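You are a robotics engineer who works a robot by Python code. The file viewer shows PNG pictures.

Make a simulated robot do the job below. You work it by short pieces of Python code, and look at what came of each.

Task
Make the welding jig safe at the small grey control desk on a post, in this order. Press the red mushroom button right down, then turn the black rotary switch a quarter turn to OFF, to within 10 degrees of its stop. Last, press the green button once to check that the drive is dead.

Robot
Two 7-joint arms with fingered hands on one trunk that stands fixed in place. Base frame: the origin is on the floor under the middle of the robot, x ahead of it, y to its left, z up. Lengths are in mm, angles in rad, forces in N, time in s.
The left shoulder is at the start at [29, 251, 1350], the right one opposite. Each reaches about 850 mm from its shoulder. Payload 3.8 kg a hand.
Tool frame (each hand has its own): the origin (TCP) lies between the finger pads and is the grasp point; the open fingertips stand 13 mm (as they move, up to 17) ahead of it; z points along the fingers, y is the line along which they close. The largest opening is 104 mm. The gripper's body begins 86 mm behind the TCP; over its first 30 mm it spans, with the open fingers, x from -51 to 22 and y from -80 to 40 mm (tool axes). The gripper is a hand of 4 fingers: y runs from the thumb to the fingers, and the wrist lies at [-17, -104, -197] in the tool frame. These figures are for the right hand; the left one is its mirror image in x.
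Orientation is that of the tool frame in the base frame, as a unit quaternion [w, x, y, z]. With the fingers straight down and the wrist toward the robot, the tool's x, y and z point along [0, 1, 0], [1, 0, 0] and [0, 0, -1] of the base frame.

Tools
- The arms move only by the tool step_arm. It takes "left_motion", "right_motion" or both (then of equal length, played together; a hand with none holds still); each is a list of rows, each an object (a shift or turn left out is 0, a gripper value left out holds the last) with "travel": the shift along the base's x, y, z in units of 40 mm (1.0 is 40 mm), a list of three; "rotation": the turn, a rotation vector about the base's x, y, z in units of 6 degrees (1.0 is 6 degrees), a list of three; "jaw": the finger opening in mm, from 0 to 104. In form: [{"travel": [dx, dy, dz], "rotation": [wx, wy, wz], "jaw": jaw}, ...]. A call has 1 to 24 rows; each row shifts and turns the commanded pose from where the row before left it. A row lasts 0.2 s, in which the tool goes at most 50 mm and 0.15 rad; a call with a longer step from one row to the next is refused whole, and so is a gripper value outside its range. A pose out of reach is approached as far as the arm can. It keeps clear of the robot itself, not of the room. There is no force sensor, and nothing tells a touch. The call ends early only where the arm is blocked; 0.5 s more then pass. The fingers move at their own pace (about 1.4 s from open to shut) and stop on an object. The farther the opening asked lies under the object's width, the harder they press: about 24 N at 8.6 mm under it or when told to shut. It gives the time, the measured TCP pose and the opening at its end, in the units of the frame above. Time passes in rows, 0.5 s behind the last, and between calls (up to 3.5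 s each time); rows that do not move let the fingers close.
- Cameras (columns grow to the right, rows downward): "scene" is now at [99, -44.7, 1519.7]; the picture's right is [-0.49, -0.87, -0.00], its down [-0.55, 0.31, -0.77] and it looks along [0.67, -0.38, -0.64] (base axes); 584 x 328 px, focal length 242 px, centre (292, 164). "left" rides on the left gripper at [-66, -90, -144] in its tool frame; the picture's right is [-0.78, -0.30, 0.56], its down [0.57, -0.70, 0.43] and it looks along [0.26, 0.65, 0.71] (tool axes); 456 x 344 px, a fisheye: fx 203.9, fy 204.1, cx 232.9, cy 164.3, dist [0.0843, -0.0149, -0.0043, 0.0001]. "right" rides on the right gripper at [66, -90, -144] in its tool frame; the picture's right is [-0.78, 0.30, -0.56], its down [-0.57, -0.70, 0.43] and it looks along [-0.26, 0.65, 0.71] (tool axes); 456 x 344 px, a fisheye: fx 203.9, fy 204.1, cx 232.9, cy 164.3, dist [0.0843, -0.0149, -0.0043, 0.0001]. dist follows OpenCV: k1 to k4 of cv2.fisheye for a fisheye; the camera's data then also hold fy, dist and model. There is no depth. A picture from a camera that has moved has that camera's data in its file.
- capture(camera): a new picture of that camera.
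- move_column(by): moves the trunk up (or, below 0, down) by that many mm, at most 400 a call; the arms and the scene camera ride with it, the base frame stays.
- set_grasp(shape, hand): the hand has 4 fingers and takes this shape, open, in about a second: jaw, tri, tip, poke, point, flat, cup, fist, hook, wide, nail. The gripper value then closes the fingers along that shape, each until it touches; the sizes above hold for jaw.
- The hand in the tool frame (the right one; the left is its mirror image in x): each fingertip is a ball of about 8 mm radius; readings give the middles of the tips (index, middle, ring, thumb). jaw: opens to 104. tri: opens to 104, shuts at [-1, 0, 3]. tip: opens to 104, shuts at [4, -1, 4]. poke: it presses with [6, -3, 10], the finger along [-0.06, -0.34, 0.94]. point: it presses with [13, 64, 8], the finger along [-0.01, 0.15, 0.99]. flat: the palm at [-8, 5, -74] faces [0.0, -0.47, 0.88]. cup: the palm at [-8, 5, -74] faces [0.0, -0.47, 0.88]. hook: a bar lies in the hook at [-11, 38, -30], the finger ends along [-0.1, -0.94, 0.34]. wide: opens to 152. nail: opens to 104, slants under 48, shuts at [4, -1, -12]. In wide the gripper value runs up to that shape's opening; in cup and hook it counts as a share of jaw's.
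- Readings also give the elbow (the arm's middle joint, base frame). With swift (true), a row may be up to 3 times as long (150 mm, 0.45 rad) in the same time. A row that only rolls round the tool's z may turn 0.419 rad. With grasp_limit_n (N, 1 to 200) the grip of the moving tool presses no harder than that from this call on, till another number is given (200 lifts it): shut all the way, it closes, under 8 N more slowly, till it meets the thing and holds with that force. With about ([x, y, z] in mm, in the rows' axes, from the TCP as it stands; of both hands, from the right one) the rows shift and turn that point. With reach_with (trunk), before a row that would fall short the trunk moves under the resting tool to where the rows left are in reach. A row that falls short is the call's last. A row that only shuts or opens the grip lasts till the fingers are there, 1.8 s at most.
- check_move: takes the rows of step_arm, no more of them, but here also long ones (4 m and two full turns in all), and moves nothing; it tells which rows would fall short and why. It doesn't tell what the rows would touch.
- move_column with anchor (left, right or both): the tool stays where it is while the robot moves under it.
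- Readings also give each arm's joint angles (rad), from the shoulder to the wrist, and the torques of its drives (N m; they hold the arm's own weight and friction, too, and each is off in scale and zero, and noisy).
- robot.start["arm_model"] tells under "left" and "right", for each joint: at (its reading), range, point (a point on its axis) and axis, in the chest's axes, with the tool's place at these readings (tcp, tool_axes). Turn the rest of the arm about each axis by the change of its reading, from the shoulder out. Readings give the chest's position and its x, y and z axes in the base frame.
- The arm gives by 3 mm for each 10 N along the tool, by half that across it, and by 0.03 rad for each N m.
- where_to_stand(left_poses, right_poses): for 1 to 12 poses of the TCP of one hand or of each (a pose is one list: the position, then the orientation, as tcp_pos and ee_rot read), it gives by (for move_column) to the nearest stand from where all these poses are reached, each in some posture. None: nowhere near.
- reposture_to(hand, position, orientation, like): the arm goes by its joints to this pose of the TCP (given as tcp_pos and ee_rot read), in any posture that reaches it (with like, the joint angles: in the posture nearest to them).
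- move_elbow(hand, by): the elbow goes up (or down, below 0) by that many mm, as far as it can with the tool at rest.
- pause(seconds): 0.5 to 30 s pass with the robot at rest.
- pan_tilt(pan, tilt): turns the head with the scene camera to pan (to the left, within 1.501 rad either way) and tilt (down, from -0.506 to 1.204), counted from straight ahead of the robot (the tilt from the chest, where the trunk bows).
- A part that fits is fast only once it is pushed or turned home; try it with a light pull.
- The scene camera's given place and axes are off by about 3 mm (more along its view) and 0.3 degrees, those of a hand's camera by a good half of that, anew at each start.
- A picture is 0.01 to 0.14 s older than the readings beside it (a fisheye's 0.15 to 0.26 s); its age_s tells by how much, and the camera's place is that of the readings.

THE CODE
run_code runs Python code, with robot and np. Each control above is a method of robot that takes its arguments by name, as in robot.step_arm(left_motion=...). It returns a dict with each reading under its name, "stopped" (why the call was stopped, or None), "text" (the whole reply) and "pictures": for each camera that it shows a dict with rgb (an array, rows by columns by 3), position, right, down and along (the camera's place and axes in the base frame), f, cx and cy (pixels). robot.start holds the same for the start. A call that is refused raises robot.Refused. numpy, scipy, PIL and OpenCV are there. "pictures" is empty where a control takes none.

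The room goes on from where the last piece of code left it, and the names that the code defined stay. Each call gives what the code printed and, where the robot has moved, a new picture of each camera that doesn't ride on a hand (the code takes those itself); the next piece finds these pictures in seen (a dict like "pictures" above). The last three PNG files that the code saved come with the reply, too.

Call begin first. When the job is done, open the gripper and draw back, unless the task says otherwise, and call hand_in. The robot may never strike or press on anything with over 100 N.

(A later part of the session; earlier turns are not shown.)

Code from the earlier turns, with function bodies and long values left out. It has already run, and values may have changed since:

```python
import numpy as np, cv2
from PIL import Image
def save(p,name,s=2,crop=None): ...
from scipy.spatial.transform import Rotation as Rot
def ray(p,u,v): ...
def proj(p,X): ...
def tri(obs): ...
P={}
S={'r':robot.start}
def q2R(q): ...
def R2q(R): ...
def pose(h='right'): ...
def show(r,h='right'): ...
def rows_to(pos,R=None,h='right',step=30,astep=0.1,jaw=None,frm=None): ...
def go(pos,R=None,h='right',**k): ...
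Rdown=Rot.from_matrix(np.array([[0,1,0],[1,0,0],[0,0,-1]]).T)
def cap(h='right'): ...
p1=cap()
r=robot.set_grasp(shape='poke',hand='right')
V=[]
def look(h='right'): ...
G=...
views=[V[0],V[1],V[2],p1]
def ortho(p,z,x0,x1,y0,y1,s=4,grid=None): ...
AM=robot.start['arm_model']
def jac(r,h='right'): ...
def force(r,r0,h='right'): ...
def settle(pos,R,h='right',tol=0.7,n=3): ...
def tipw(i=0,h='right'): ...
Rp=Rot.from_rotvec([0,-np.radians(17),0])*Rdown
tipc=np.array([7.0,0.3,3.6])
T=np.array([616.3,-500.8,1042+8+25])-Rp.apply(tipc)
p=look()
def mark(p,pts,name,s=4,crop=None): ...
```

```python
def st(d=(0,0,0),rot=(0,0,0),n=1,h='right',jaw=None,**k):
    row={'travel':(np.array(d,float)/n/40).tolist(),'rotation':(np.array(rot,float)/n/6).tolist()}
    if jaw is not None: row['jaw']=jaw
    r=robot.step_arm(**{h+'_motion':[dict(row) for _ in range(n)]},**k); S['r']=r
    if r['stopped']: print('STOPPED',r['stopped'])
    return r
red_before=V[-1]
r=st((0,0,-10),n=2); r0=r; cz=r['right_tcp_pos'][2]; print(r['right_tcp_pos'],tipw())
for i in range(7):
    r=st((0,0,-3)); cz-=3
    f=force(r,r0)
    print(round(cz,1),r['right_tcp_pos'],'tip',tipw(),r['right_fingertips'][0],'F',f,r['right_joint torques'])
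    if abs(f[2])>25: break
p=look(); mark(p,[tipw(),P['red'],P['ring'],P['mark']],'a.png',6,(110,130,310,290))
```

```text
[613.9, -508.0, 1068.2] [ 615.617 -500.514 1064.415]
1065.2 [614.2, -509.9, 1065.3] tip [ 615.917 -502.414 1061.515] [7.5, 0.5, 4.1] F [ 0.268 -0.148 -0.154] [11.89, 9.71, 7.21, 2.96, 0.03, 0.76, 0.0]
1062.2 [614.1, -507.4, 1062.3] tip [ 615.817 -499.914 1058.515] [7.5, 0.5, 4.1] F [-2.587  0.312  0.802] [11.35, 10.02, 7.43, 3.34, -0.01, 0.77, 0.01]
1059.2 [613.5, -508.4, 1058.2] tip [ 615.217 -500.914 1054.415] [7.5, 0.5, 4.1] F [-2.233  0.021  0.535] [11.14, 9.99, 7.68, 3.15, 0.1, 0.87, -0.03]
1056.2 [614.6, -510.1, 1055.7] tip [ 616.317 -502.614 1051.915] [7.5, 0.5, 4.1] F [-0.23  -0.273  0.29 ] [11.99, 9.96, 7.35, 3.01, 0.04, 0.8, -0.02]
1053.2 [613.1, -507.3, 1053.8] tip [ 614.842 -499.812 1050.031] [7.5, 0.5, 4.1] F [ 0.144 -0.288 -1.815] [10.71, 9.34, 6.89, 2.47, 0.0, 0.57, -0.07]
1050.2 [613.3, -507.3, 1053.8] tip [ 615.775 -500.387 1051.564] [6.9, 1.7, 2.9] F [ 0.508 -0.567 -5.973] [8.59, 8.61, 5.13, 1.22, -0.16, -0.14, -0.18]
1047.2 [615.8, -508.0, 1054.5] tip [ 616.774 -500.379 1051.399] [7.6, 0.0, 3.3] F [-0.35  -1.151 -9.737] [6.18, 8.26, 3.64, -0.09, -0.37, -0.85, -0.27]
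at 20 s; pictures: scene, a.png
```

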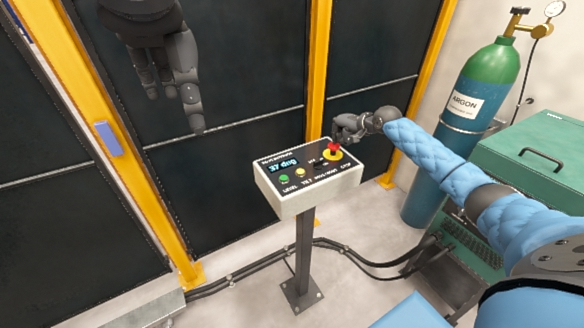

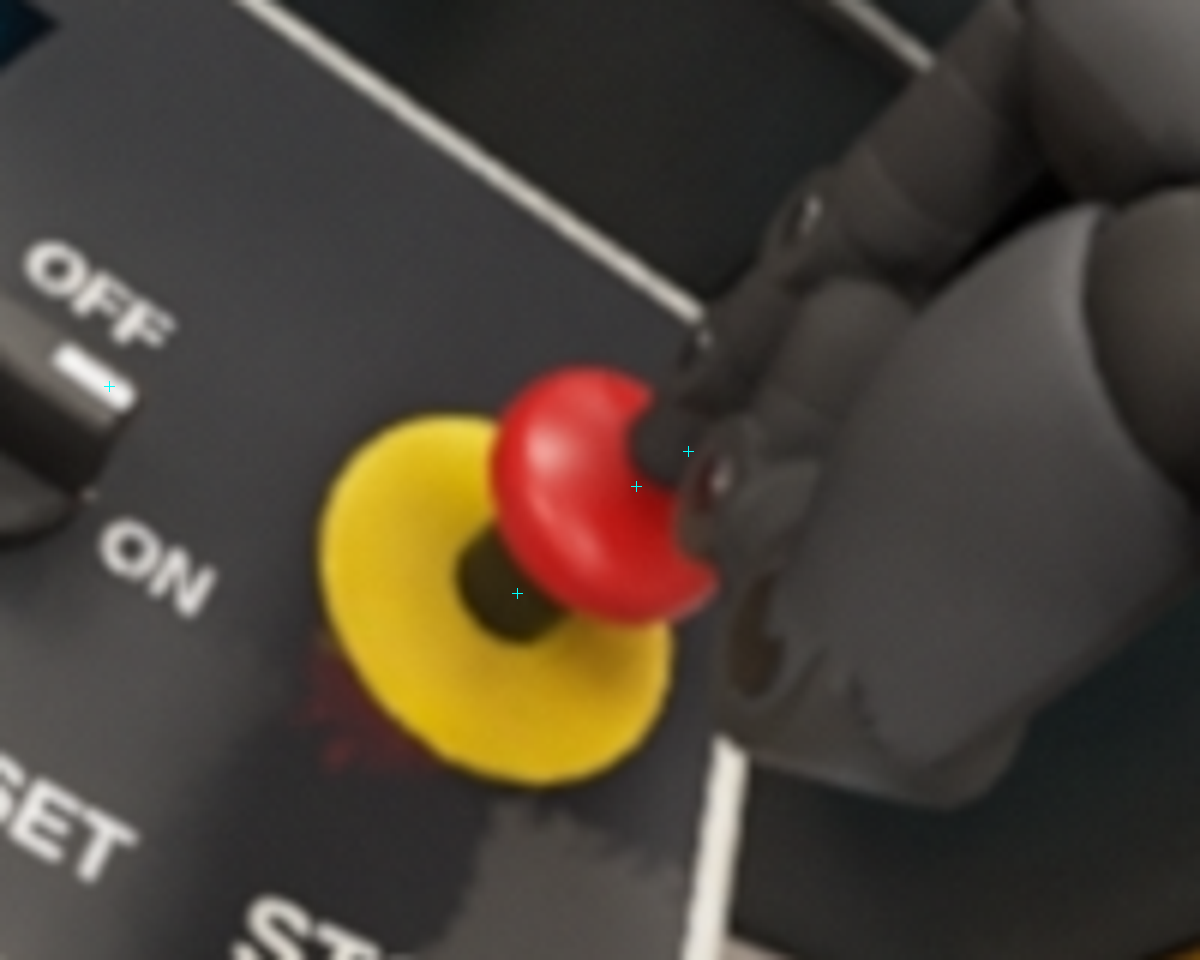

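```python
for i in range(7):
    r=st((0,0,-3)); cz-=3
    f=force(r,r0)
    print(round(cz,1),r['right_tcp_pos'],'tip',tipw(),r['right_fingertips'][0],'F',f,r['right_joint torques'])
    if abs(f[2])>30 or r['stopped']: break
p=look(); mark(p,[tipw(),P['red'],P['ring'],P['mark']],'a.png',6,(110,130,310,290))
```

```text
1044.2 [614.1, -508.7, 1046.3] tip [ 613.242 -501.093 1042.605] [7.6, -1.9, 3.3] F [-5.099  0.269 -2.67 ] [8.42, 9.68, 5.76, 2.3, -0.3, 0.12, -0.08]
1041.2 [614.4, -508.8, 1045.9] tip [ 613.553 -501.193 1042.202] [7.6, -1.9, 3.3] F [ 2.18  -0.955 -8.736] [7.59, 8.08, 4.14, 0.44, -0.29, -0.33, -0.29]
1038.2 [613.9, -508.8, 1046.0] tip [ 613.074 -501.191 1042.301] [7.6, -1.9, 3.3] F [ -0.652  -1.297 -11.421] [4.92, 8.11, 2.99, -0.53, -0.37, -0.72, -0.33]
1035.2 [614.4, -508.8, 1046.0] tip [ 613.6   -501.184 1042.31 ] [7.6, -1.9, 3.3] F [ -1.428  -0.839 -13.037] [3.72, 7.56, 2.22, -0.82, -0.63, -1.18, -0.35]
1032.2 [615.2, -508.4, 1046.8] tip [ 614.396 -500.778 1043.124] [7.6, -1.9, 3.3] F [  4.62   -1.525 -19.273] [2.25, 5.73, 0.46, -2.58, -0.67, -1.78, -0.5]
1029.2 [615.5, -508.4, 1046.9] tip [ 614.749 -500.772 1043.225] [7.6, -1.9, 3.3] F [  2.138  -0.479 -21.864] [0.02, 5.03, -1.24, -3.1, -0.69, -2.46, -0.52]
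1026.2 [616.4, -508.3, 1045.9] tip [ 615.582 -500.775 1043.055] [7.5, -1.7, 2.5] F [  4.199  -1.018 -26.966] [-2.28, 3.96, -2.95, -4.64, -0.94, -3.11, -0.67]
at 25 s; pictures: scene, a.png
```

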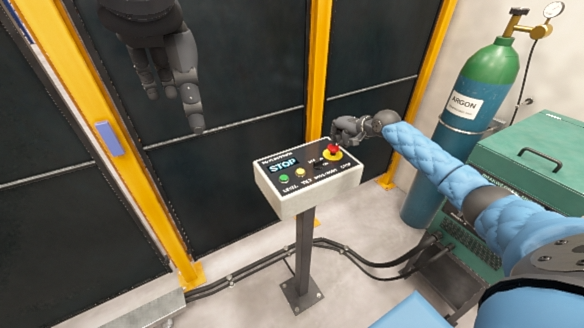

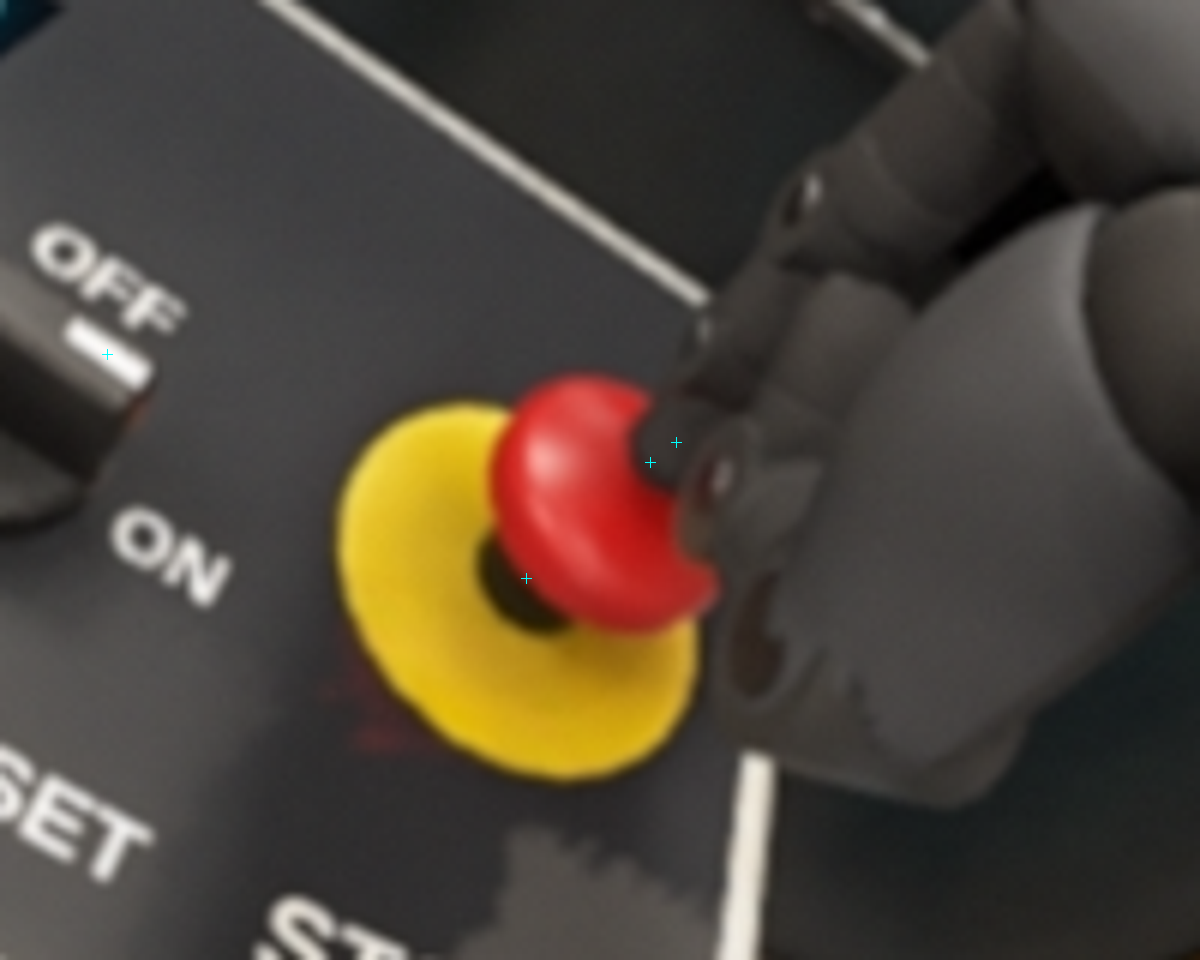

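```python
r=st((0,0,52),n=5); show(r)
p=look(); mark(p,[P['red'],P['red']-[0,0,9],P['ring'],P['mark']],'a.png',6,(110,130,310,290))
go([570,-470,1105],Rdown)
r=robot.set_grasp(shape='tip',hand='right'); show(r); print(r['right_fingertips'])
r=st(jaw=40,n=1); show(r); print(r['right_fingertips'])
p=look(); save(p,'b.png',3); print(S['r']['right_fingertips'])
```

```text
t 26.7 stop None pos [615.0, -508.9, 1077.3] q [0.106, 0.698, 0.7, 0.107] w 0.0 
  j [0.564, 0.909, -0.258, 1.375, 0.939, -0.838, -0.005] 
  tq [11.71, 9.6, 7.25, 2.61, 0.0, 0.78, -0.08] elb [158.6, -499.4, 1190.3]
t 28.5 stop None pos [570.4, -468.5, 1107.3] q [0.0, 0.709, 0.705, -0.001] w 0.0 
  j [0.726, 0.935, -0.36, 1.503, 0.923, -1.299, 0.162] 
  tq [11.84, 9.01, 7.99, 2.58, -0.06, 0.64, -0.02] elb [178.2, -503.9, 1214.4]
t 29.4 stop None pos [570.3, -468.9, 1107.2] q [0.0, 0.709, 0.705, -0.001] w 94.5 
  j [0.724, 0.935, -0.358, 1.503, 0.923, -1.299, 0.162] 
  tq [11.96, 8.4, 7.66, 2.59, -0.13, 0.59, -0.01] elb [178.2, -503.9, 1214.4]
[[12.2, 56.9, 4.0], [-10.4, -4.3, -45.1], [-28.9, -6.7, -54.0], [0.2, -55.8, 2.0]]
t 31.3 stop None pos [570.4, -468.9, 1107.2] q [0.0, 0.709, 0.705, -0.001] w 39.0 
  j [0.724, 0.935, -0.358, 1.503, 0.923, -1.299, 0.162] 
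  tq [12.16, 8.78, 7.49, 2.5, -0.12, 0.59, 0.0] elb [178.2, -503.9, 1214.4]
[[9.6, 26.9, 4.4], [-11.1, -3.7, -46.0], [-28.9, -6.7, -54.0], [-0.5, -28.5, 2.4]]
[[9.6, 26.9, 4.4], [-11.1, -4.0, -44.8], [-28.9, -6.7, -54.0], [-0.5, -28.5, 2.4]]
at 32 s; pictures: scene, a.png, b.png
```

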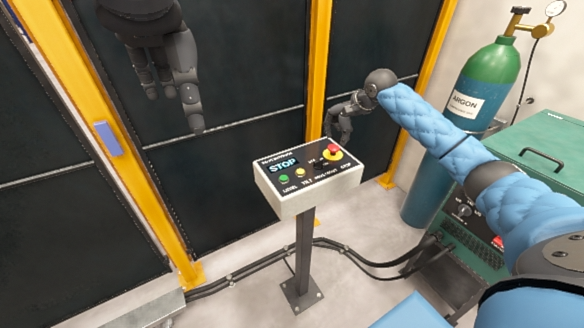

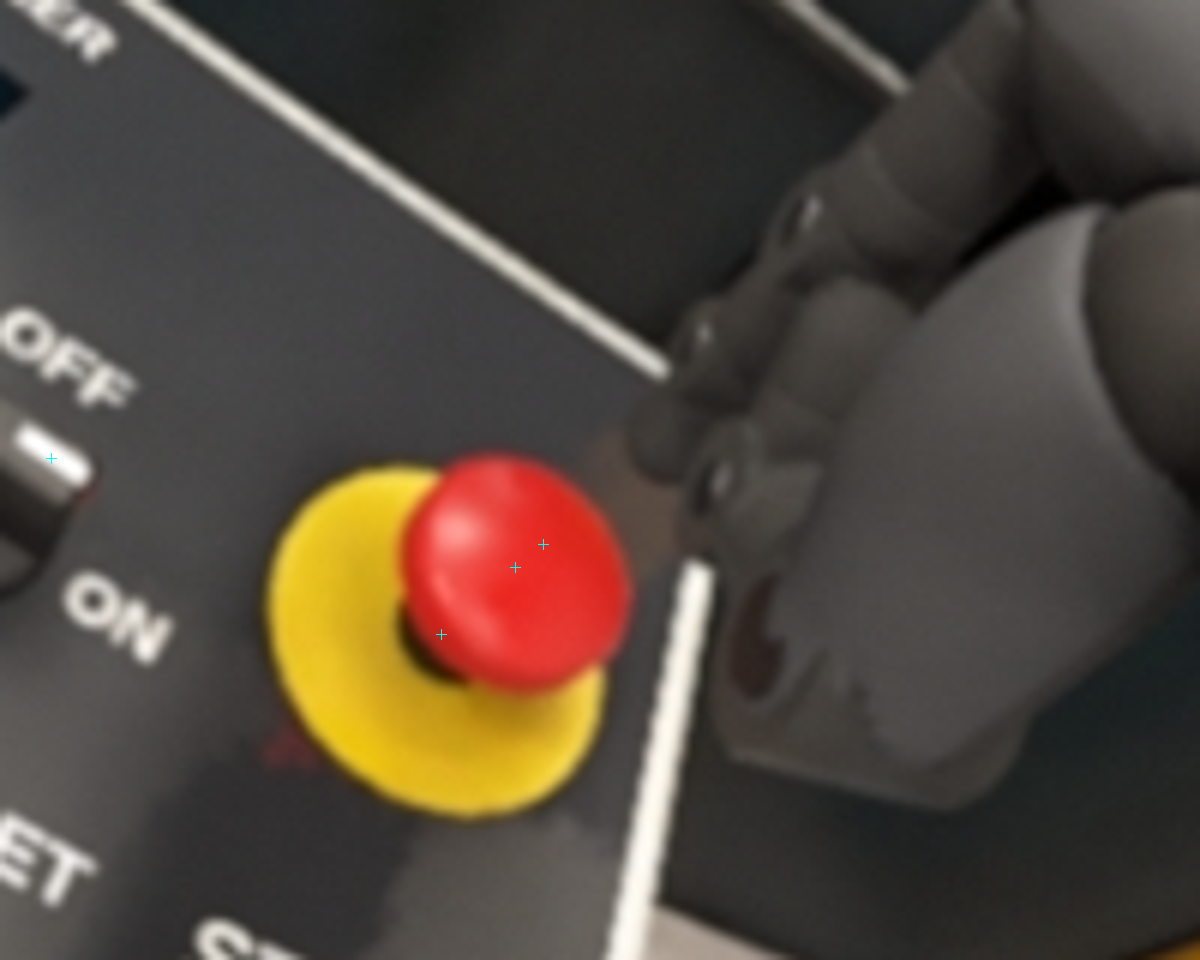

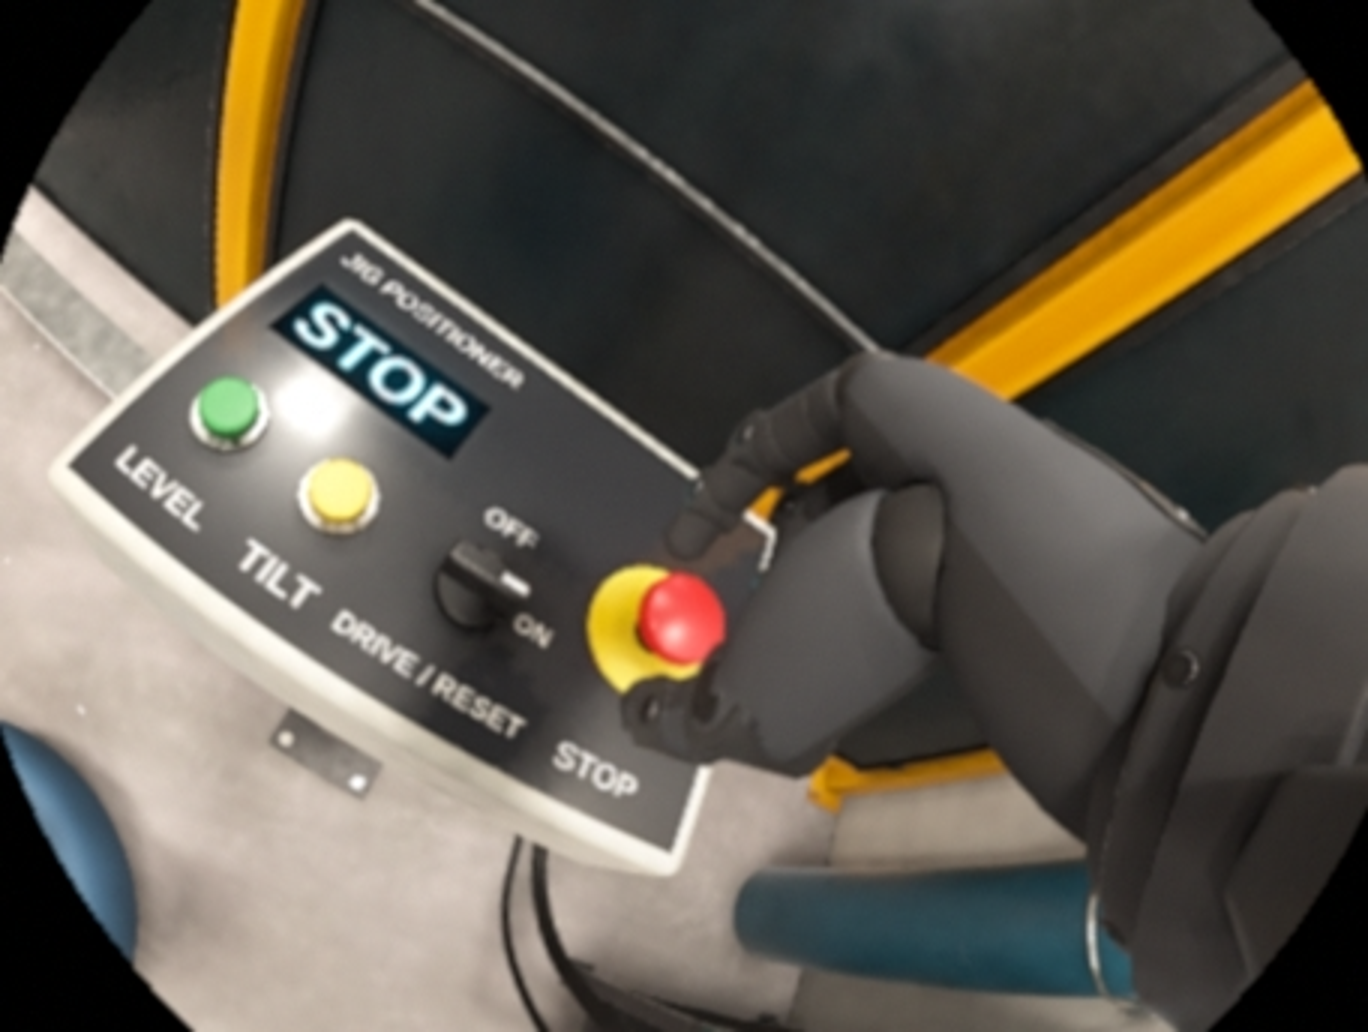

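```python
C=np.array([586.3,-417.5,1020.])
def yaw(a,R0=Rdown): return Rot.from_rotvec([0,0,np.radians(a)])*R0
def plan(R0,off):
    poses=[]
    for a in (0,30,60,90,100):
        R=yaw(a,R0); poses.append(list(map(float,C-R.apply(off)))+list(map(float,R2q(R))))
    return poses
for tilt in (0,10,15):
    R0=Rot.from_rotvec([-np.radians(tilt),0,0])*Rdown
    ps_=plan(R0,[0,0,3])
    print(tilt,R0.apply([-17,-104,-197]),robot.where_to_stand(right_poses=ps_)['text'])
    rows=rows_to(ps_[0][:3],R0,step=200,astep=0.5)+[{'rotation':[0,0,10/6]}]*10
    print(robot.check_move(right_motion=rows)['text'])
ims=[ortho(v,1028,556,616,-447,-387,8,10) for v in (V[0],V[1],V[-1])]
ims2=[ortho(v,1003,556,616,-447,-387,8,10) for v in (V[0],V[1],V[-1])]
im=np.vstack([np.hstack(ims),np.hstack(ims2)])
Image.fromarray((255*(im/255.)**0.7).astype(np.uint8)).save('a.png')
```

```text
0 [-104.  -17.  197.] by: None
right hand would fall short: row 9, 10, 11 (row 9: the arm is stretched; short by 1.0 mm and 0.07 rad; the last pose is in reach with the trunk moved by -150.0 mm; with reach_with the robot looks for a place from which the rows are in reach)
right fingertips at the last pose, as now bent (base frame): [[571.0, -393.0, 1018.0], [596.0, -420.0, 1067.0], [616.0, -420.0, 1076.0], [590.0, -447.0, 1019.0]]
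10 [-104.      17.467  196.959] by: -300.0
right hand would fall short: row 11 (row 11: the arm is stretched; short by 2.0 mm and 0.087 rad; the last pose is in reach with the trunk moved by -50.0 mm; with reach_with the robot looks for a place from which the rows are in reach)
right fingertips at the last pose, as now bent (base frame): [[572.0, -392.0, 1017.0], [588.0, -421.0, 1068.0], [606.0, -421.0, 1080.0], [590.0, -446.0, 1019.0]]
15 [-104.      34.567  194.687] by: -300.0
every row is in reach
right fingertips at the last pose, as now bent (base frame): [[572.0, -392.0, 1016.0], [584.0, -421.0, 1068.0], [601.0, -422.0, 1082.0], [591.0, -446.0, 1019.0]]
at 32 s; pictures: scene, a.png
```

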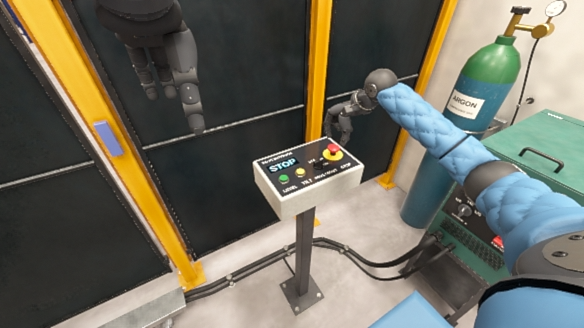

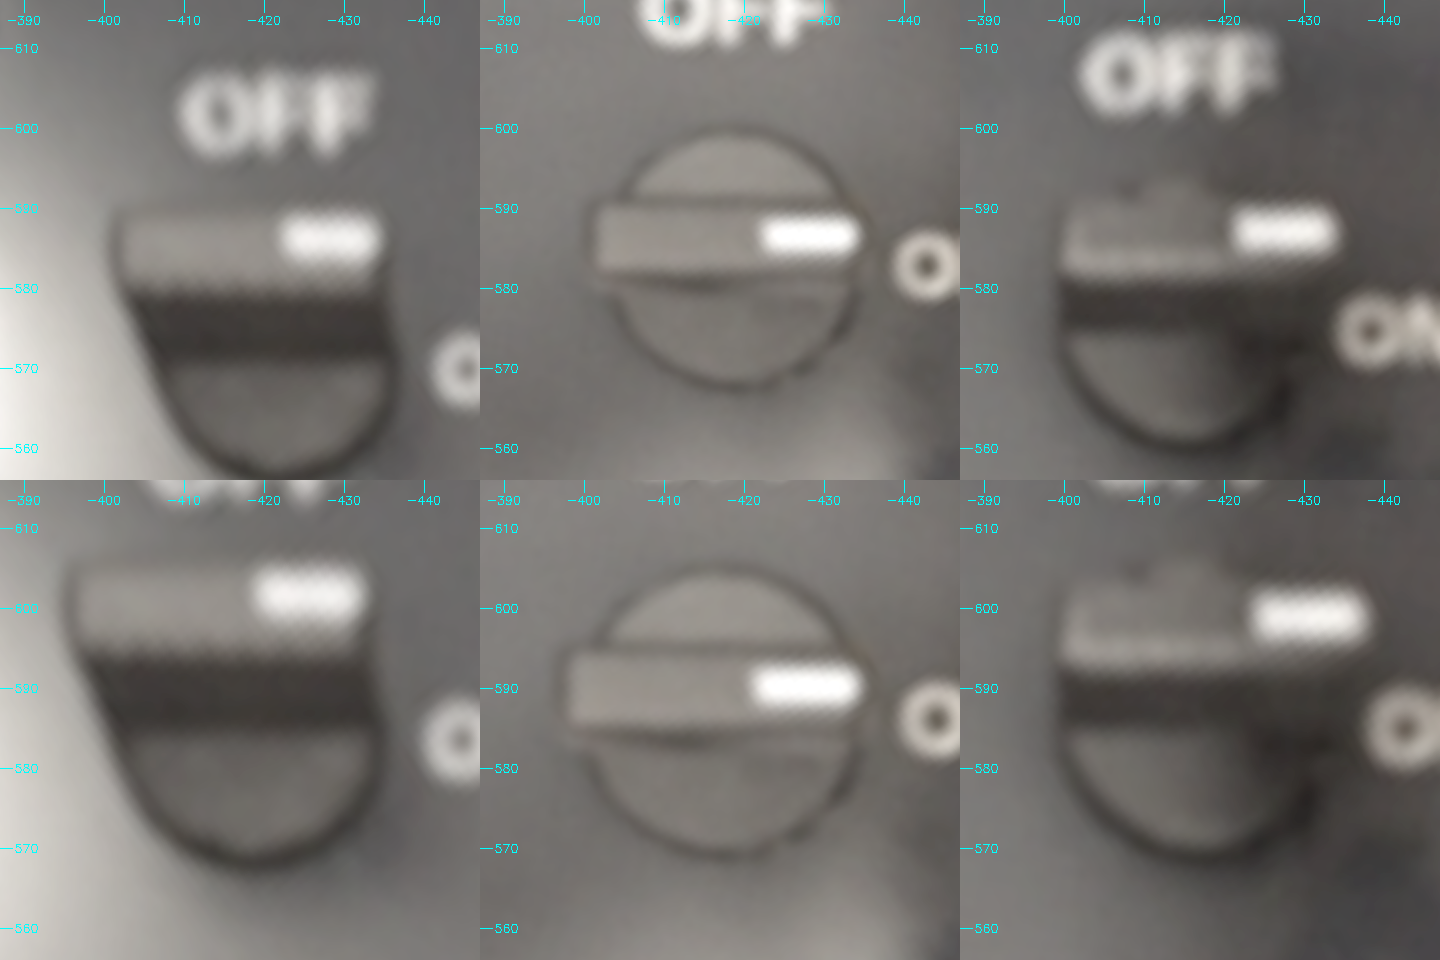

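```python
r=st((0,0,25)); 
r=robot.move_column(by=-130,anchor='right'); show(r); print(r['chest position'],r['chest axes'],r['left_tcp_pos'])
r=robot.set_grasp(shape='tri',hand='right'); show(r)
r=st(jaw=36); print(r['right_fingertips'],r['right_width'])
R0=Rot.from_rotvec([-np.radians(10),0,0])*Rdown
C=np.array([586.3,-417.8,1018.5]); off=np.array([-1,-0.5,3.3])
Tg=C-R0.apply(off); print(Tg)
rows=rows_to(Tg,R0,step=200,astep=0.5)+[{'rotation':[0,0,10/6]}]*11
print(robot.check_move(right_motion=rows)['text'])
```

```text
t 34.9 stop None pos [572.4, -469.4, 1131.1] q [0.001, 0.709, 0.705, -0.001] w 39.0 
  j [1.119, 0.967, -0.358, 1.541, 1.007, -1.648, 0.176] 
  tq [11.73, 5.61, 6.57, 1.61, -0.13, 0.66, 0.01] elb [227.4, -509.4, 1147.3]
[34.4, -1.7, 1219.7] [[0.9966, 0.0001, -0.0826], [0.0, 1.0, 0.0016], [0.0826, -0.0016, 0.9966]] [426.9, -65.8, 1244.0]
t 35.8 stop None pos [572.4, -469.4, 1130.2] q [0.0, 0.709, 0.705, -0.001] w 98.7 
  j [1.119, 0.967, -0.36, 1.539, 1.007, -1.646, 0.176] 
  tq [12.46, 5.81, 6.83, 1.63, -0.16, 0.63, -0.02] elb [227.4, -509.4, 1147.3]
[[8.9, 24.0, 4.3], [-10.2, 23.9, 4.3], [-28.9, -6.7, -54.0], [0.7, -25.2, 2.6]] 33.3
[ 586.8   -416.242 1021.576]
every row is in reach
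right fingertips at the last pose, as now bent (base frame): [[570.0, -396.0, 1017.0], [588.0, -389.0, 1020.0], [607.0, -416.0, 1081.0], [595.0, -439.0, 1019.0]]
at 38 s; pictures: scene
```

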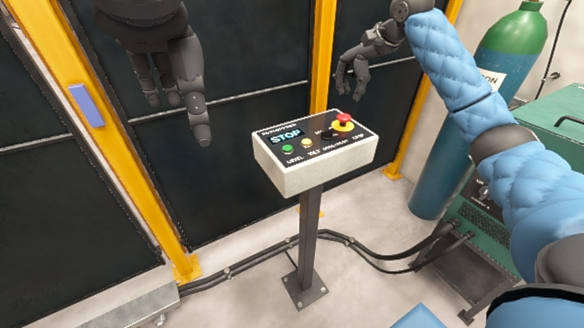

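```python
go(Tg+[0,0,60],R0,step=20)
go(Tg+[0,0,28],R0,step=10)
p=look()
def barpts(a=0,c=C):
    R=Rot.from_rotvec([0,0,np.radians(a)])
    return [np.array([c[0],c[1],0])+R.apply([x,y,1028]) for x in(-5,5) for y in (-17,17)]
print([tipw(i) for i in (0,1,3)])
mark(p,[tipw(i) for i in (0,1,3)]+barpts(),'a.png',6,(120,130,320,290))
```

```text
t 38.8 stop None pos [585.1, -416.3, 1078.7] q [0.06, 0.704, 0.705, -0.064] w 34.7 
  j [1.056, 0.888, -0.496, 1.691, 0.798, -1.628, 0.291] 
  tq [12.93, 5.64, 7.6, 1.85, -0.33, 0.62, 0.0] elb [243.1, -493.1, 1118.0]
t 39.7 stop None pos [588.1, -415.4, 1051.5] q [0.064, 0.704, 0.705, -0.061] w 34.7 
  j [0.988, 0.892, -0.499, 1.702, 0.768, -1.564, 0.307] 
  tq [12.85, 5.47, 7.22, 1.29, -0.58, 0.58, -0.02] elb [233.8, -490.2, 1107.9]
[array([ 614.303, -406.809, 1047.016]), array([ 614.529, -426.528, 1049.222]), array([ 561.312, -416.041, 1048.534])]
at 40 s; pictures: scene, a.png
```

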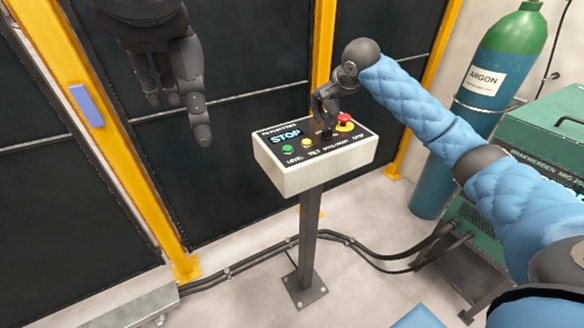

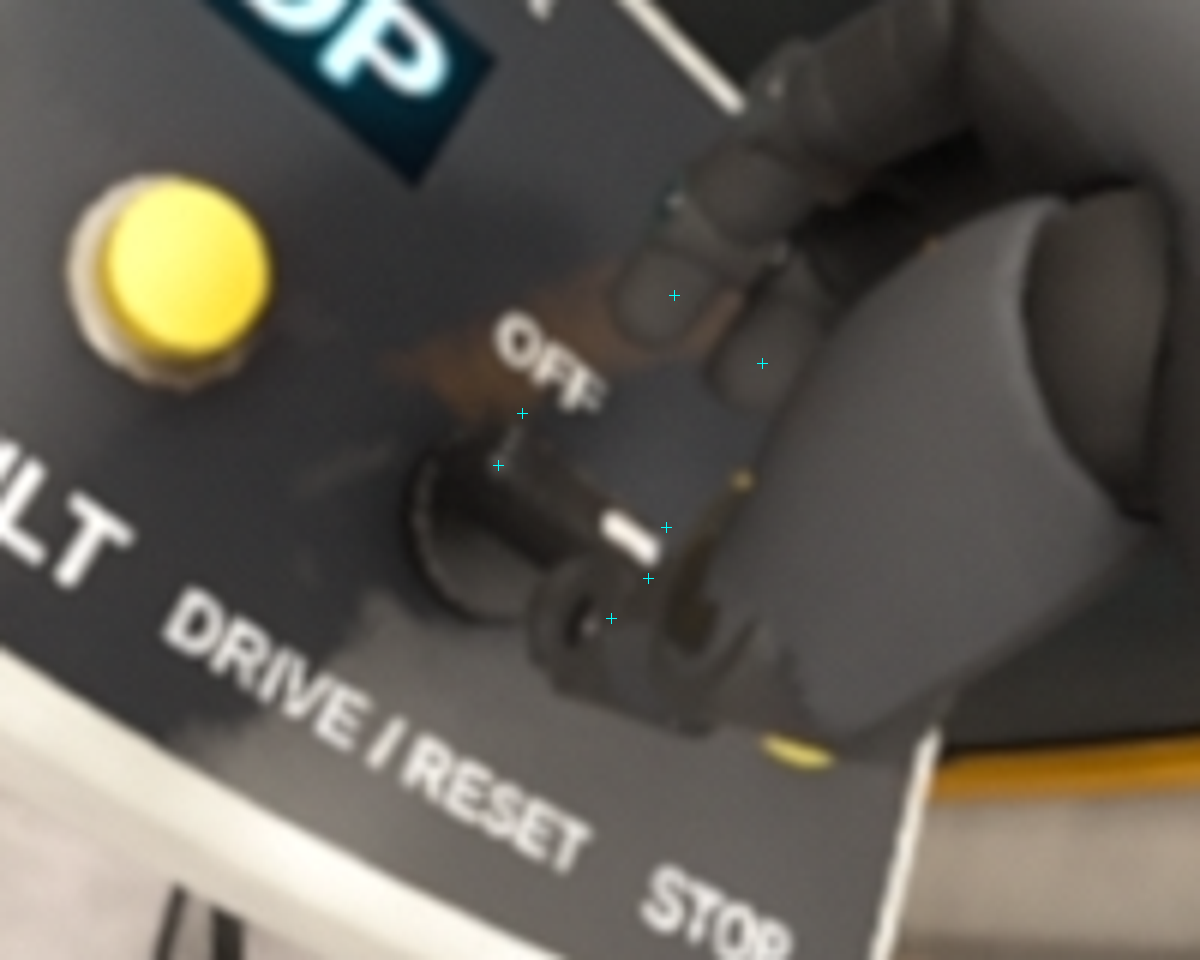

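```python
go(Tg+[0,0,10],R0,step=8); ra=S['r']
go(Tg,R0,step=5); rb=S['r']; print(force(rb,ra))
print([tipw(i) for i in (0,1,3)])
p=look(); mark(p,[tipw(i) for i in (0,1,3)]+barpts(),'a.png',6,(120,130,320,290))
r=st(jaw=18); show(r); print([tipw(i) for i in (0,1,3)],force(r,rb))
p=look(); mark(p,[tipw(i) for i in (0,1,3)]+barpts(),'b.png',6,(120,130,320,290))
```

```text
t 41.1 stop None pos [587.2, -414.7, 1033.5] q [0.064, 0.704, 0.705, -0.061] w 34.7 
  j [0.944, 0.897, -0.499, 1.707, 0.756, -1.524, 0.316] 
  tq [12.66, 6.37, 7.41, 2.17, -0.5, 0.52, 0.04] elb [226.5, -495.2, 1100.0]
t 42.2 stop None pos [587.0, -416.2, 1019.9] q [0.058, 0.704, 0.705, -0.063] w 34.7 
  j [0.916, 0.901, -0.499, 1.696, 0.756, -1.496, 0.314] 
  tq [12.3, 6.82, 7.77, 2.19, -0.42, 0.46, -0.02] elb [222.3, -494.8, 1097.0]
[-1.27  -0.455  0.267]
[array([ 613.161, -407.51 , 1015.269]), array([ 613.391, -427.241, 1017.363]), array([ 560.181, -416.699, 1017.333])]
t 44.0 stop None pos [586.9, -418.4, 1020.5] q [0.058, 0.703, 0.706, -0.063] w 20.5 
  j [0.918, 0.901, -0.497, 1.695, 0.756, -1.496, 0.311] 
  tq [12.28, 6.0, 7.14, 1.37, -0.45, 0.63, 0.0] elb [222.3, -494.8, 1097.0]
[array([ 602.642, -410.839, 1016.243]), array([ 601.738, -429.774, 1020.033]), array([ 570.587, -418.372, 1018.779])] [ 3.892 -0.042 -2.129]
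at 44 s; pictures: scene, a.png, b.png
```

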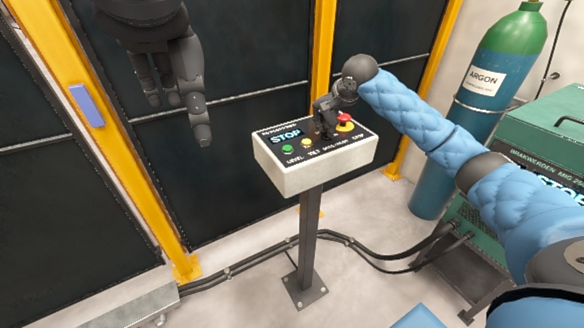

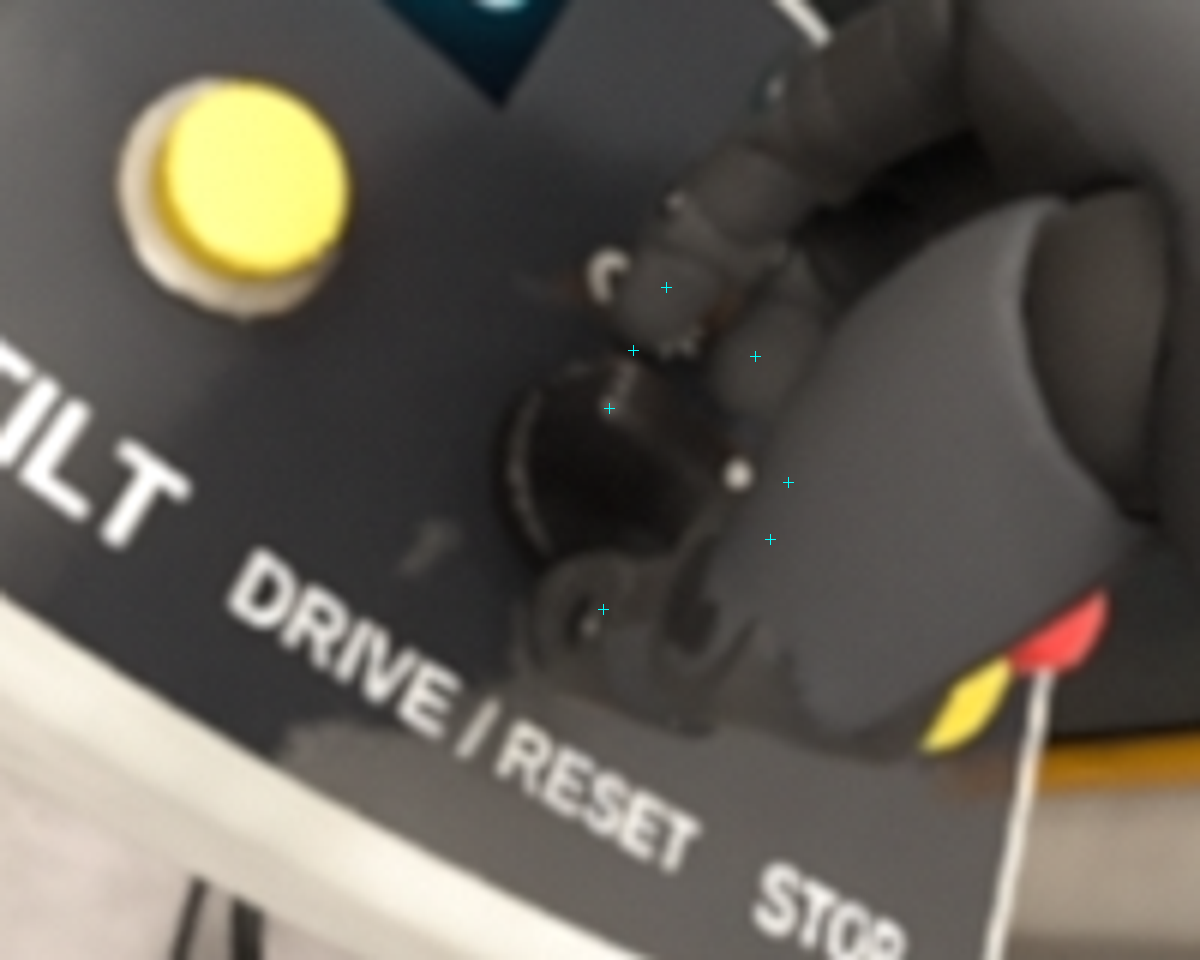

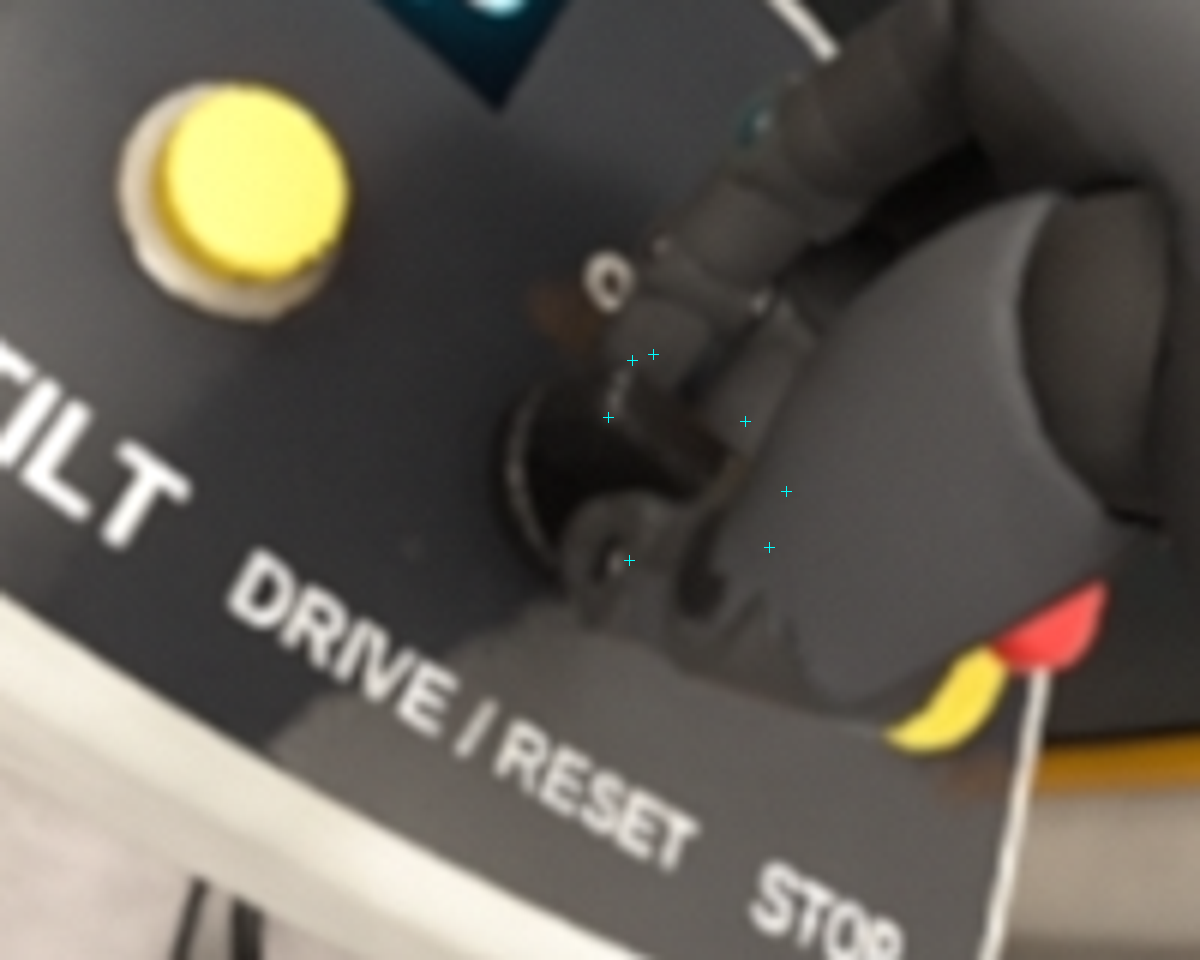

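```python
r=st(jaw=0); show(r); print([tipw(i) for i in (0,1,3)],force(r,rb)); rg=r
p=look(); mark(p,[tipw(i) for i in (0,1,3)]+barpts(),'a.png',6,(120,130,320,290))
def turn(deg,n):
    p0,_=pose()
    ab=[float(C[0]-p0[0]),float(C[1]-p0[1]),0.0]
    r=st(rot=(0,0,deg),n=n,about=[float(x) for x in Rot.from_rotvec([0,0,np.radians(S['ang'])]).apply(ab0)])
    S['ang']+=deg
    _,R=pose(); print(S['ang'],'meas',np.degrees((R*R0.inv()).as_rotvec()),r['right_tcp_pos'],'w',r['right_width'],r['right_fingertips'],r['right_joint torques'])
    return r
S['ang']=0; ab0=np.array([C[0]-Tg[0],C[1]-Tg[1]+0.7,0]); print(ab0)
turn(15,3); turn(15,3)
p=look(); mark(p,[tipw(i) for i in (0,1,3)]+barpts(30),'b.png',6,(120,130,320,290))
```

```text
t 45.2 stop None pos [586.4, -418.4, 1020.7] q [0.059, 0.704, 0.705, -0.062] w 17.8 
  j [0.916, 0.901, -0.497, 1.695, 0.757, -1.496, 0.312] 
  tq [11.84, 5.95, 7.22, 1.19, -0.51, 0.74, -0.01] elb [222.3, -494.8, 1097.0]
[array([ 602.672, -410.206, 1016.271]), array([ 598.216, -430.202, 1021.577]), array([ 570.092, -418.33 , 1018.929])] [ 4.589 -0.311 -2.884]
[-0.5   -0.858  0.   ]
15 meas [ 0.511  0.156 14.827] [585.8, -419.1, 1021.9] w 16.0 [[7.7, 16.8, 3.5], [-10.9, 9.6, 0.5], [-30.1, -4.6, -64.3], [0.9, -14.3, 2.0]] [11.1, 5.82, 6.52, 1.97, 0.29, 0.63, -0.1]
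30 meas [ 0.34  -0.123 29.629] [585.9, -418.9, 1021.9] w 15.8 [[7.7, 16.8, 3.5], [-10.9, 9.6, 0.5], [-30.1, -4.6, -64.3], [0.9, -14.3, 2.0]] [12.1, 4.49, 6.54, 1.89, 0.48, 0.83, -0.08]
at 48 s; pictures: scene, a.png, b.png
```

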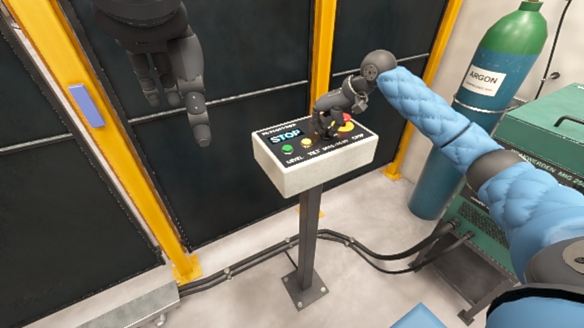

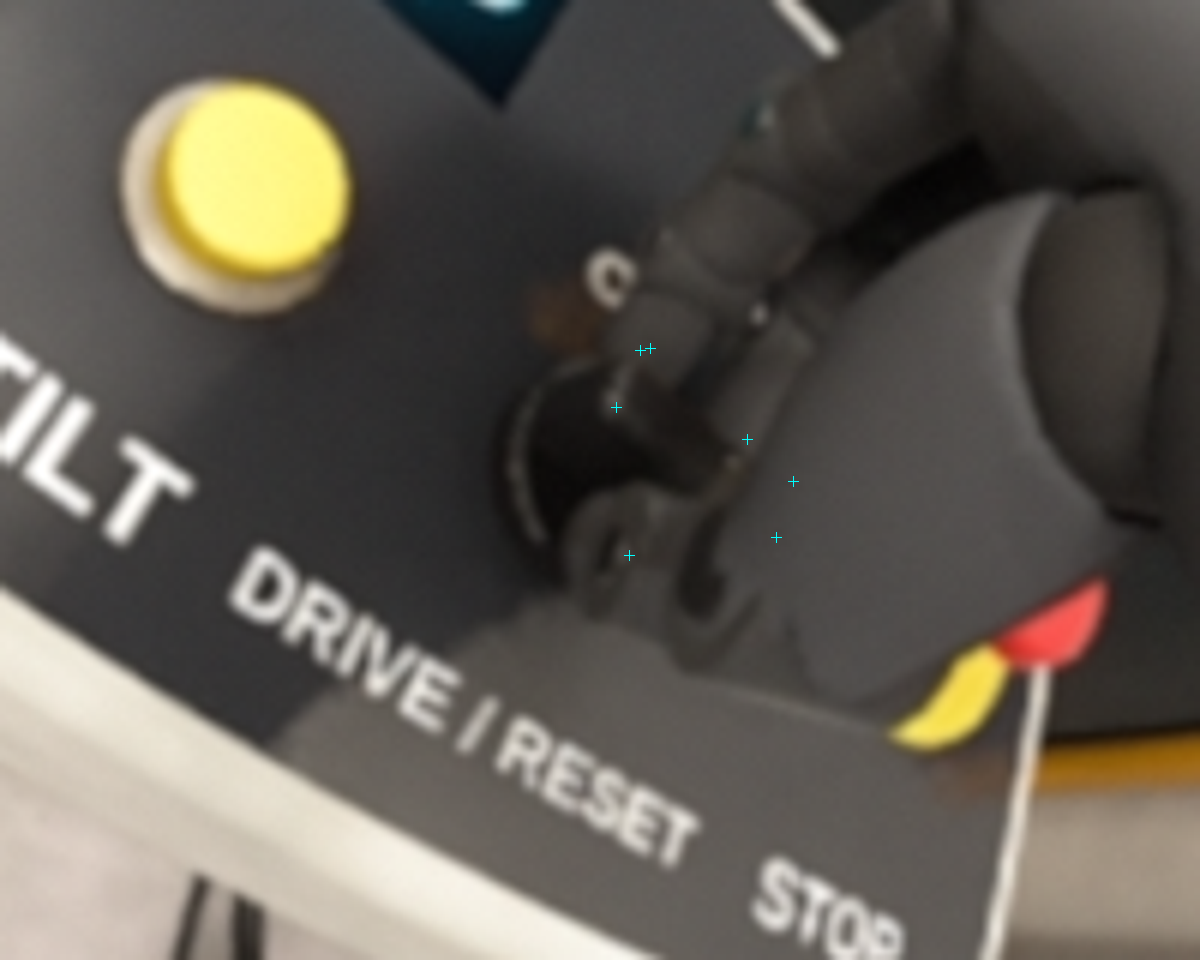

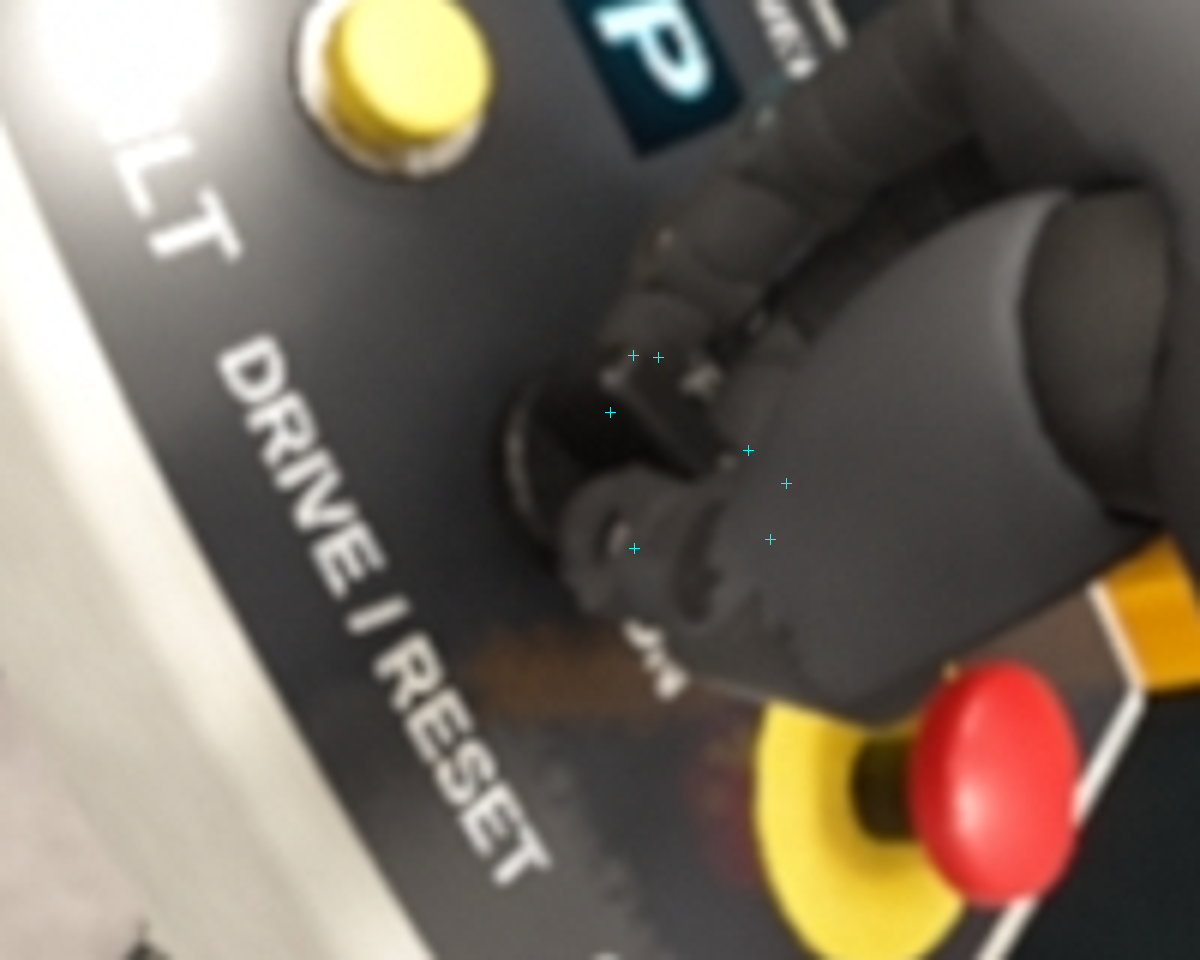

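```python
def markg(p,pts,name,g=0.65,crop=(120,130,320,290)):
    q=dict(p); q['rgb']=(255*(p['rgb']/255.)**g).astype(np.uint8); mark(q,pts,name,6,crop)
turn(15,3); turn(15,3)
p=look(); markg(p,barpts(60),'a.png')
turn(15,3); turn(15,3)
p=look(); markg(p,barpts(90),'b.png'); save(p,'c.png',2)
```

```text
45 meas [ 0.572  0.186 45.056] [585.9, -418.8, 1021.9] w 15.8 [[7.7, 16.8, 3.5], [-10.9, 9.6, 0.5], [-30.1, -4.6, -64.3], [0.9, -14.3, 2.0]] [10.83, 5.77, 6.11, 2.37, 1.11, 0.06, 0.08]
60 meas [ 0.739 -0.189 60.159] [585.8, -418.1, 1021.6] w 13.0 [[8.3, 15.8, 4.5], [-11.2, 10.5, 0.8], [-30.1, -4.6, -64.3], [0.7, -10.4, 0.9]] [11.59, 4.54, 5.11, 2.35, 0.53, -0.11, 0.01]
75 meas [ 0.584  0.013 75.15 ] [585.7, -418.1, 1021.7] w 13.2 [[8.3, 15.8, 4.5], [-11.3, 9.6, 0.4], [-30.1, -4.6, -64.3], [0.7, -10.4, 0.9]] [12.76, 4.98, 5.32, 1.94, 0.31, -0.5, 0.02]
90 meas [ 0.453 -0.069 90.144] [584.7, -418.4, 1022.0] w 13.1 [[8.3, 15.8, 4.5], [-11.3, 9.6, 0.4], [-30.1, -4.6, -64.3], [-0.5, -10.5, 1.0]] [13.96, 4.65, 4.67, 2.0, 0.16, -0.63, 0.05]
at 53 s; pictures: scene, a.png, b.png, c.png
```

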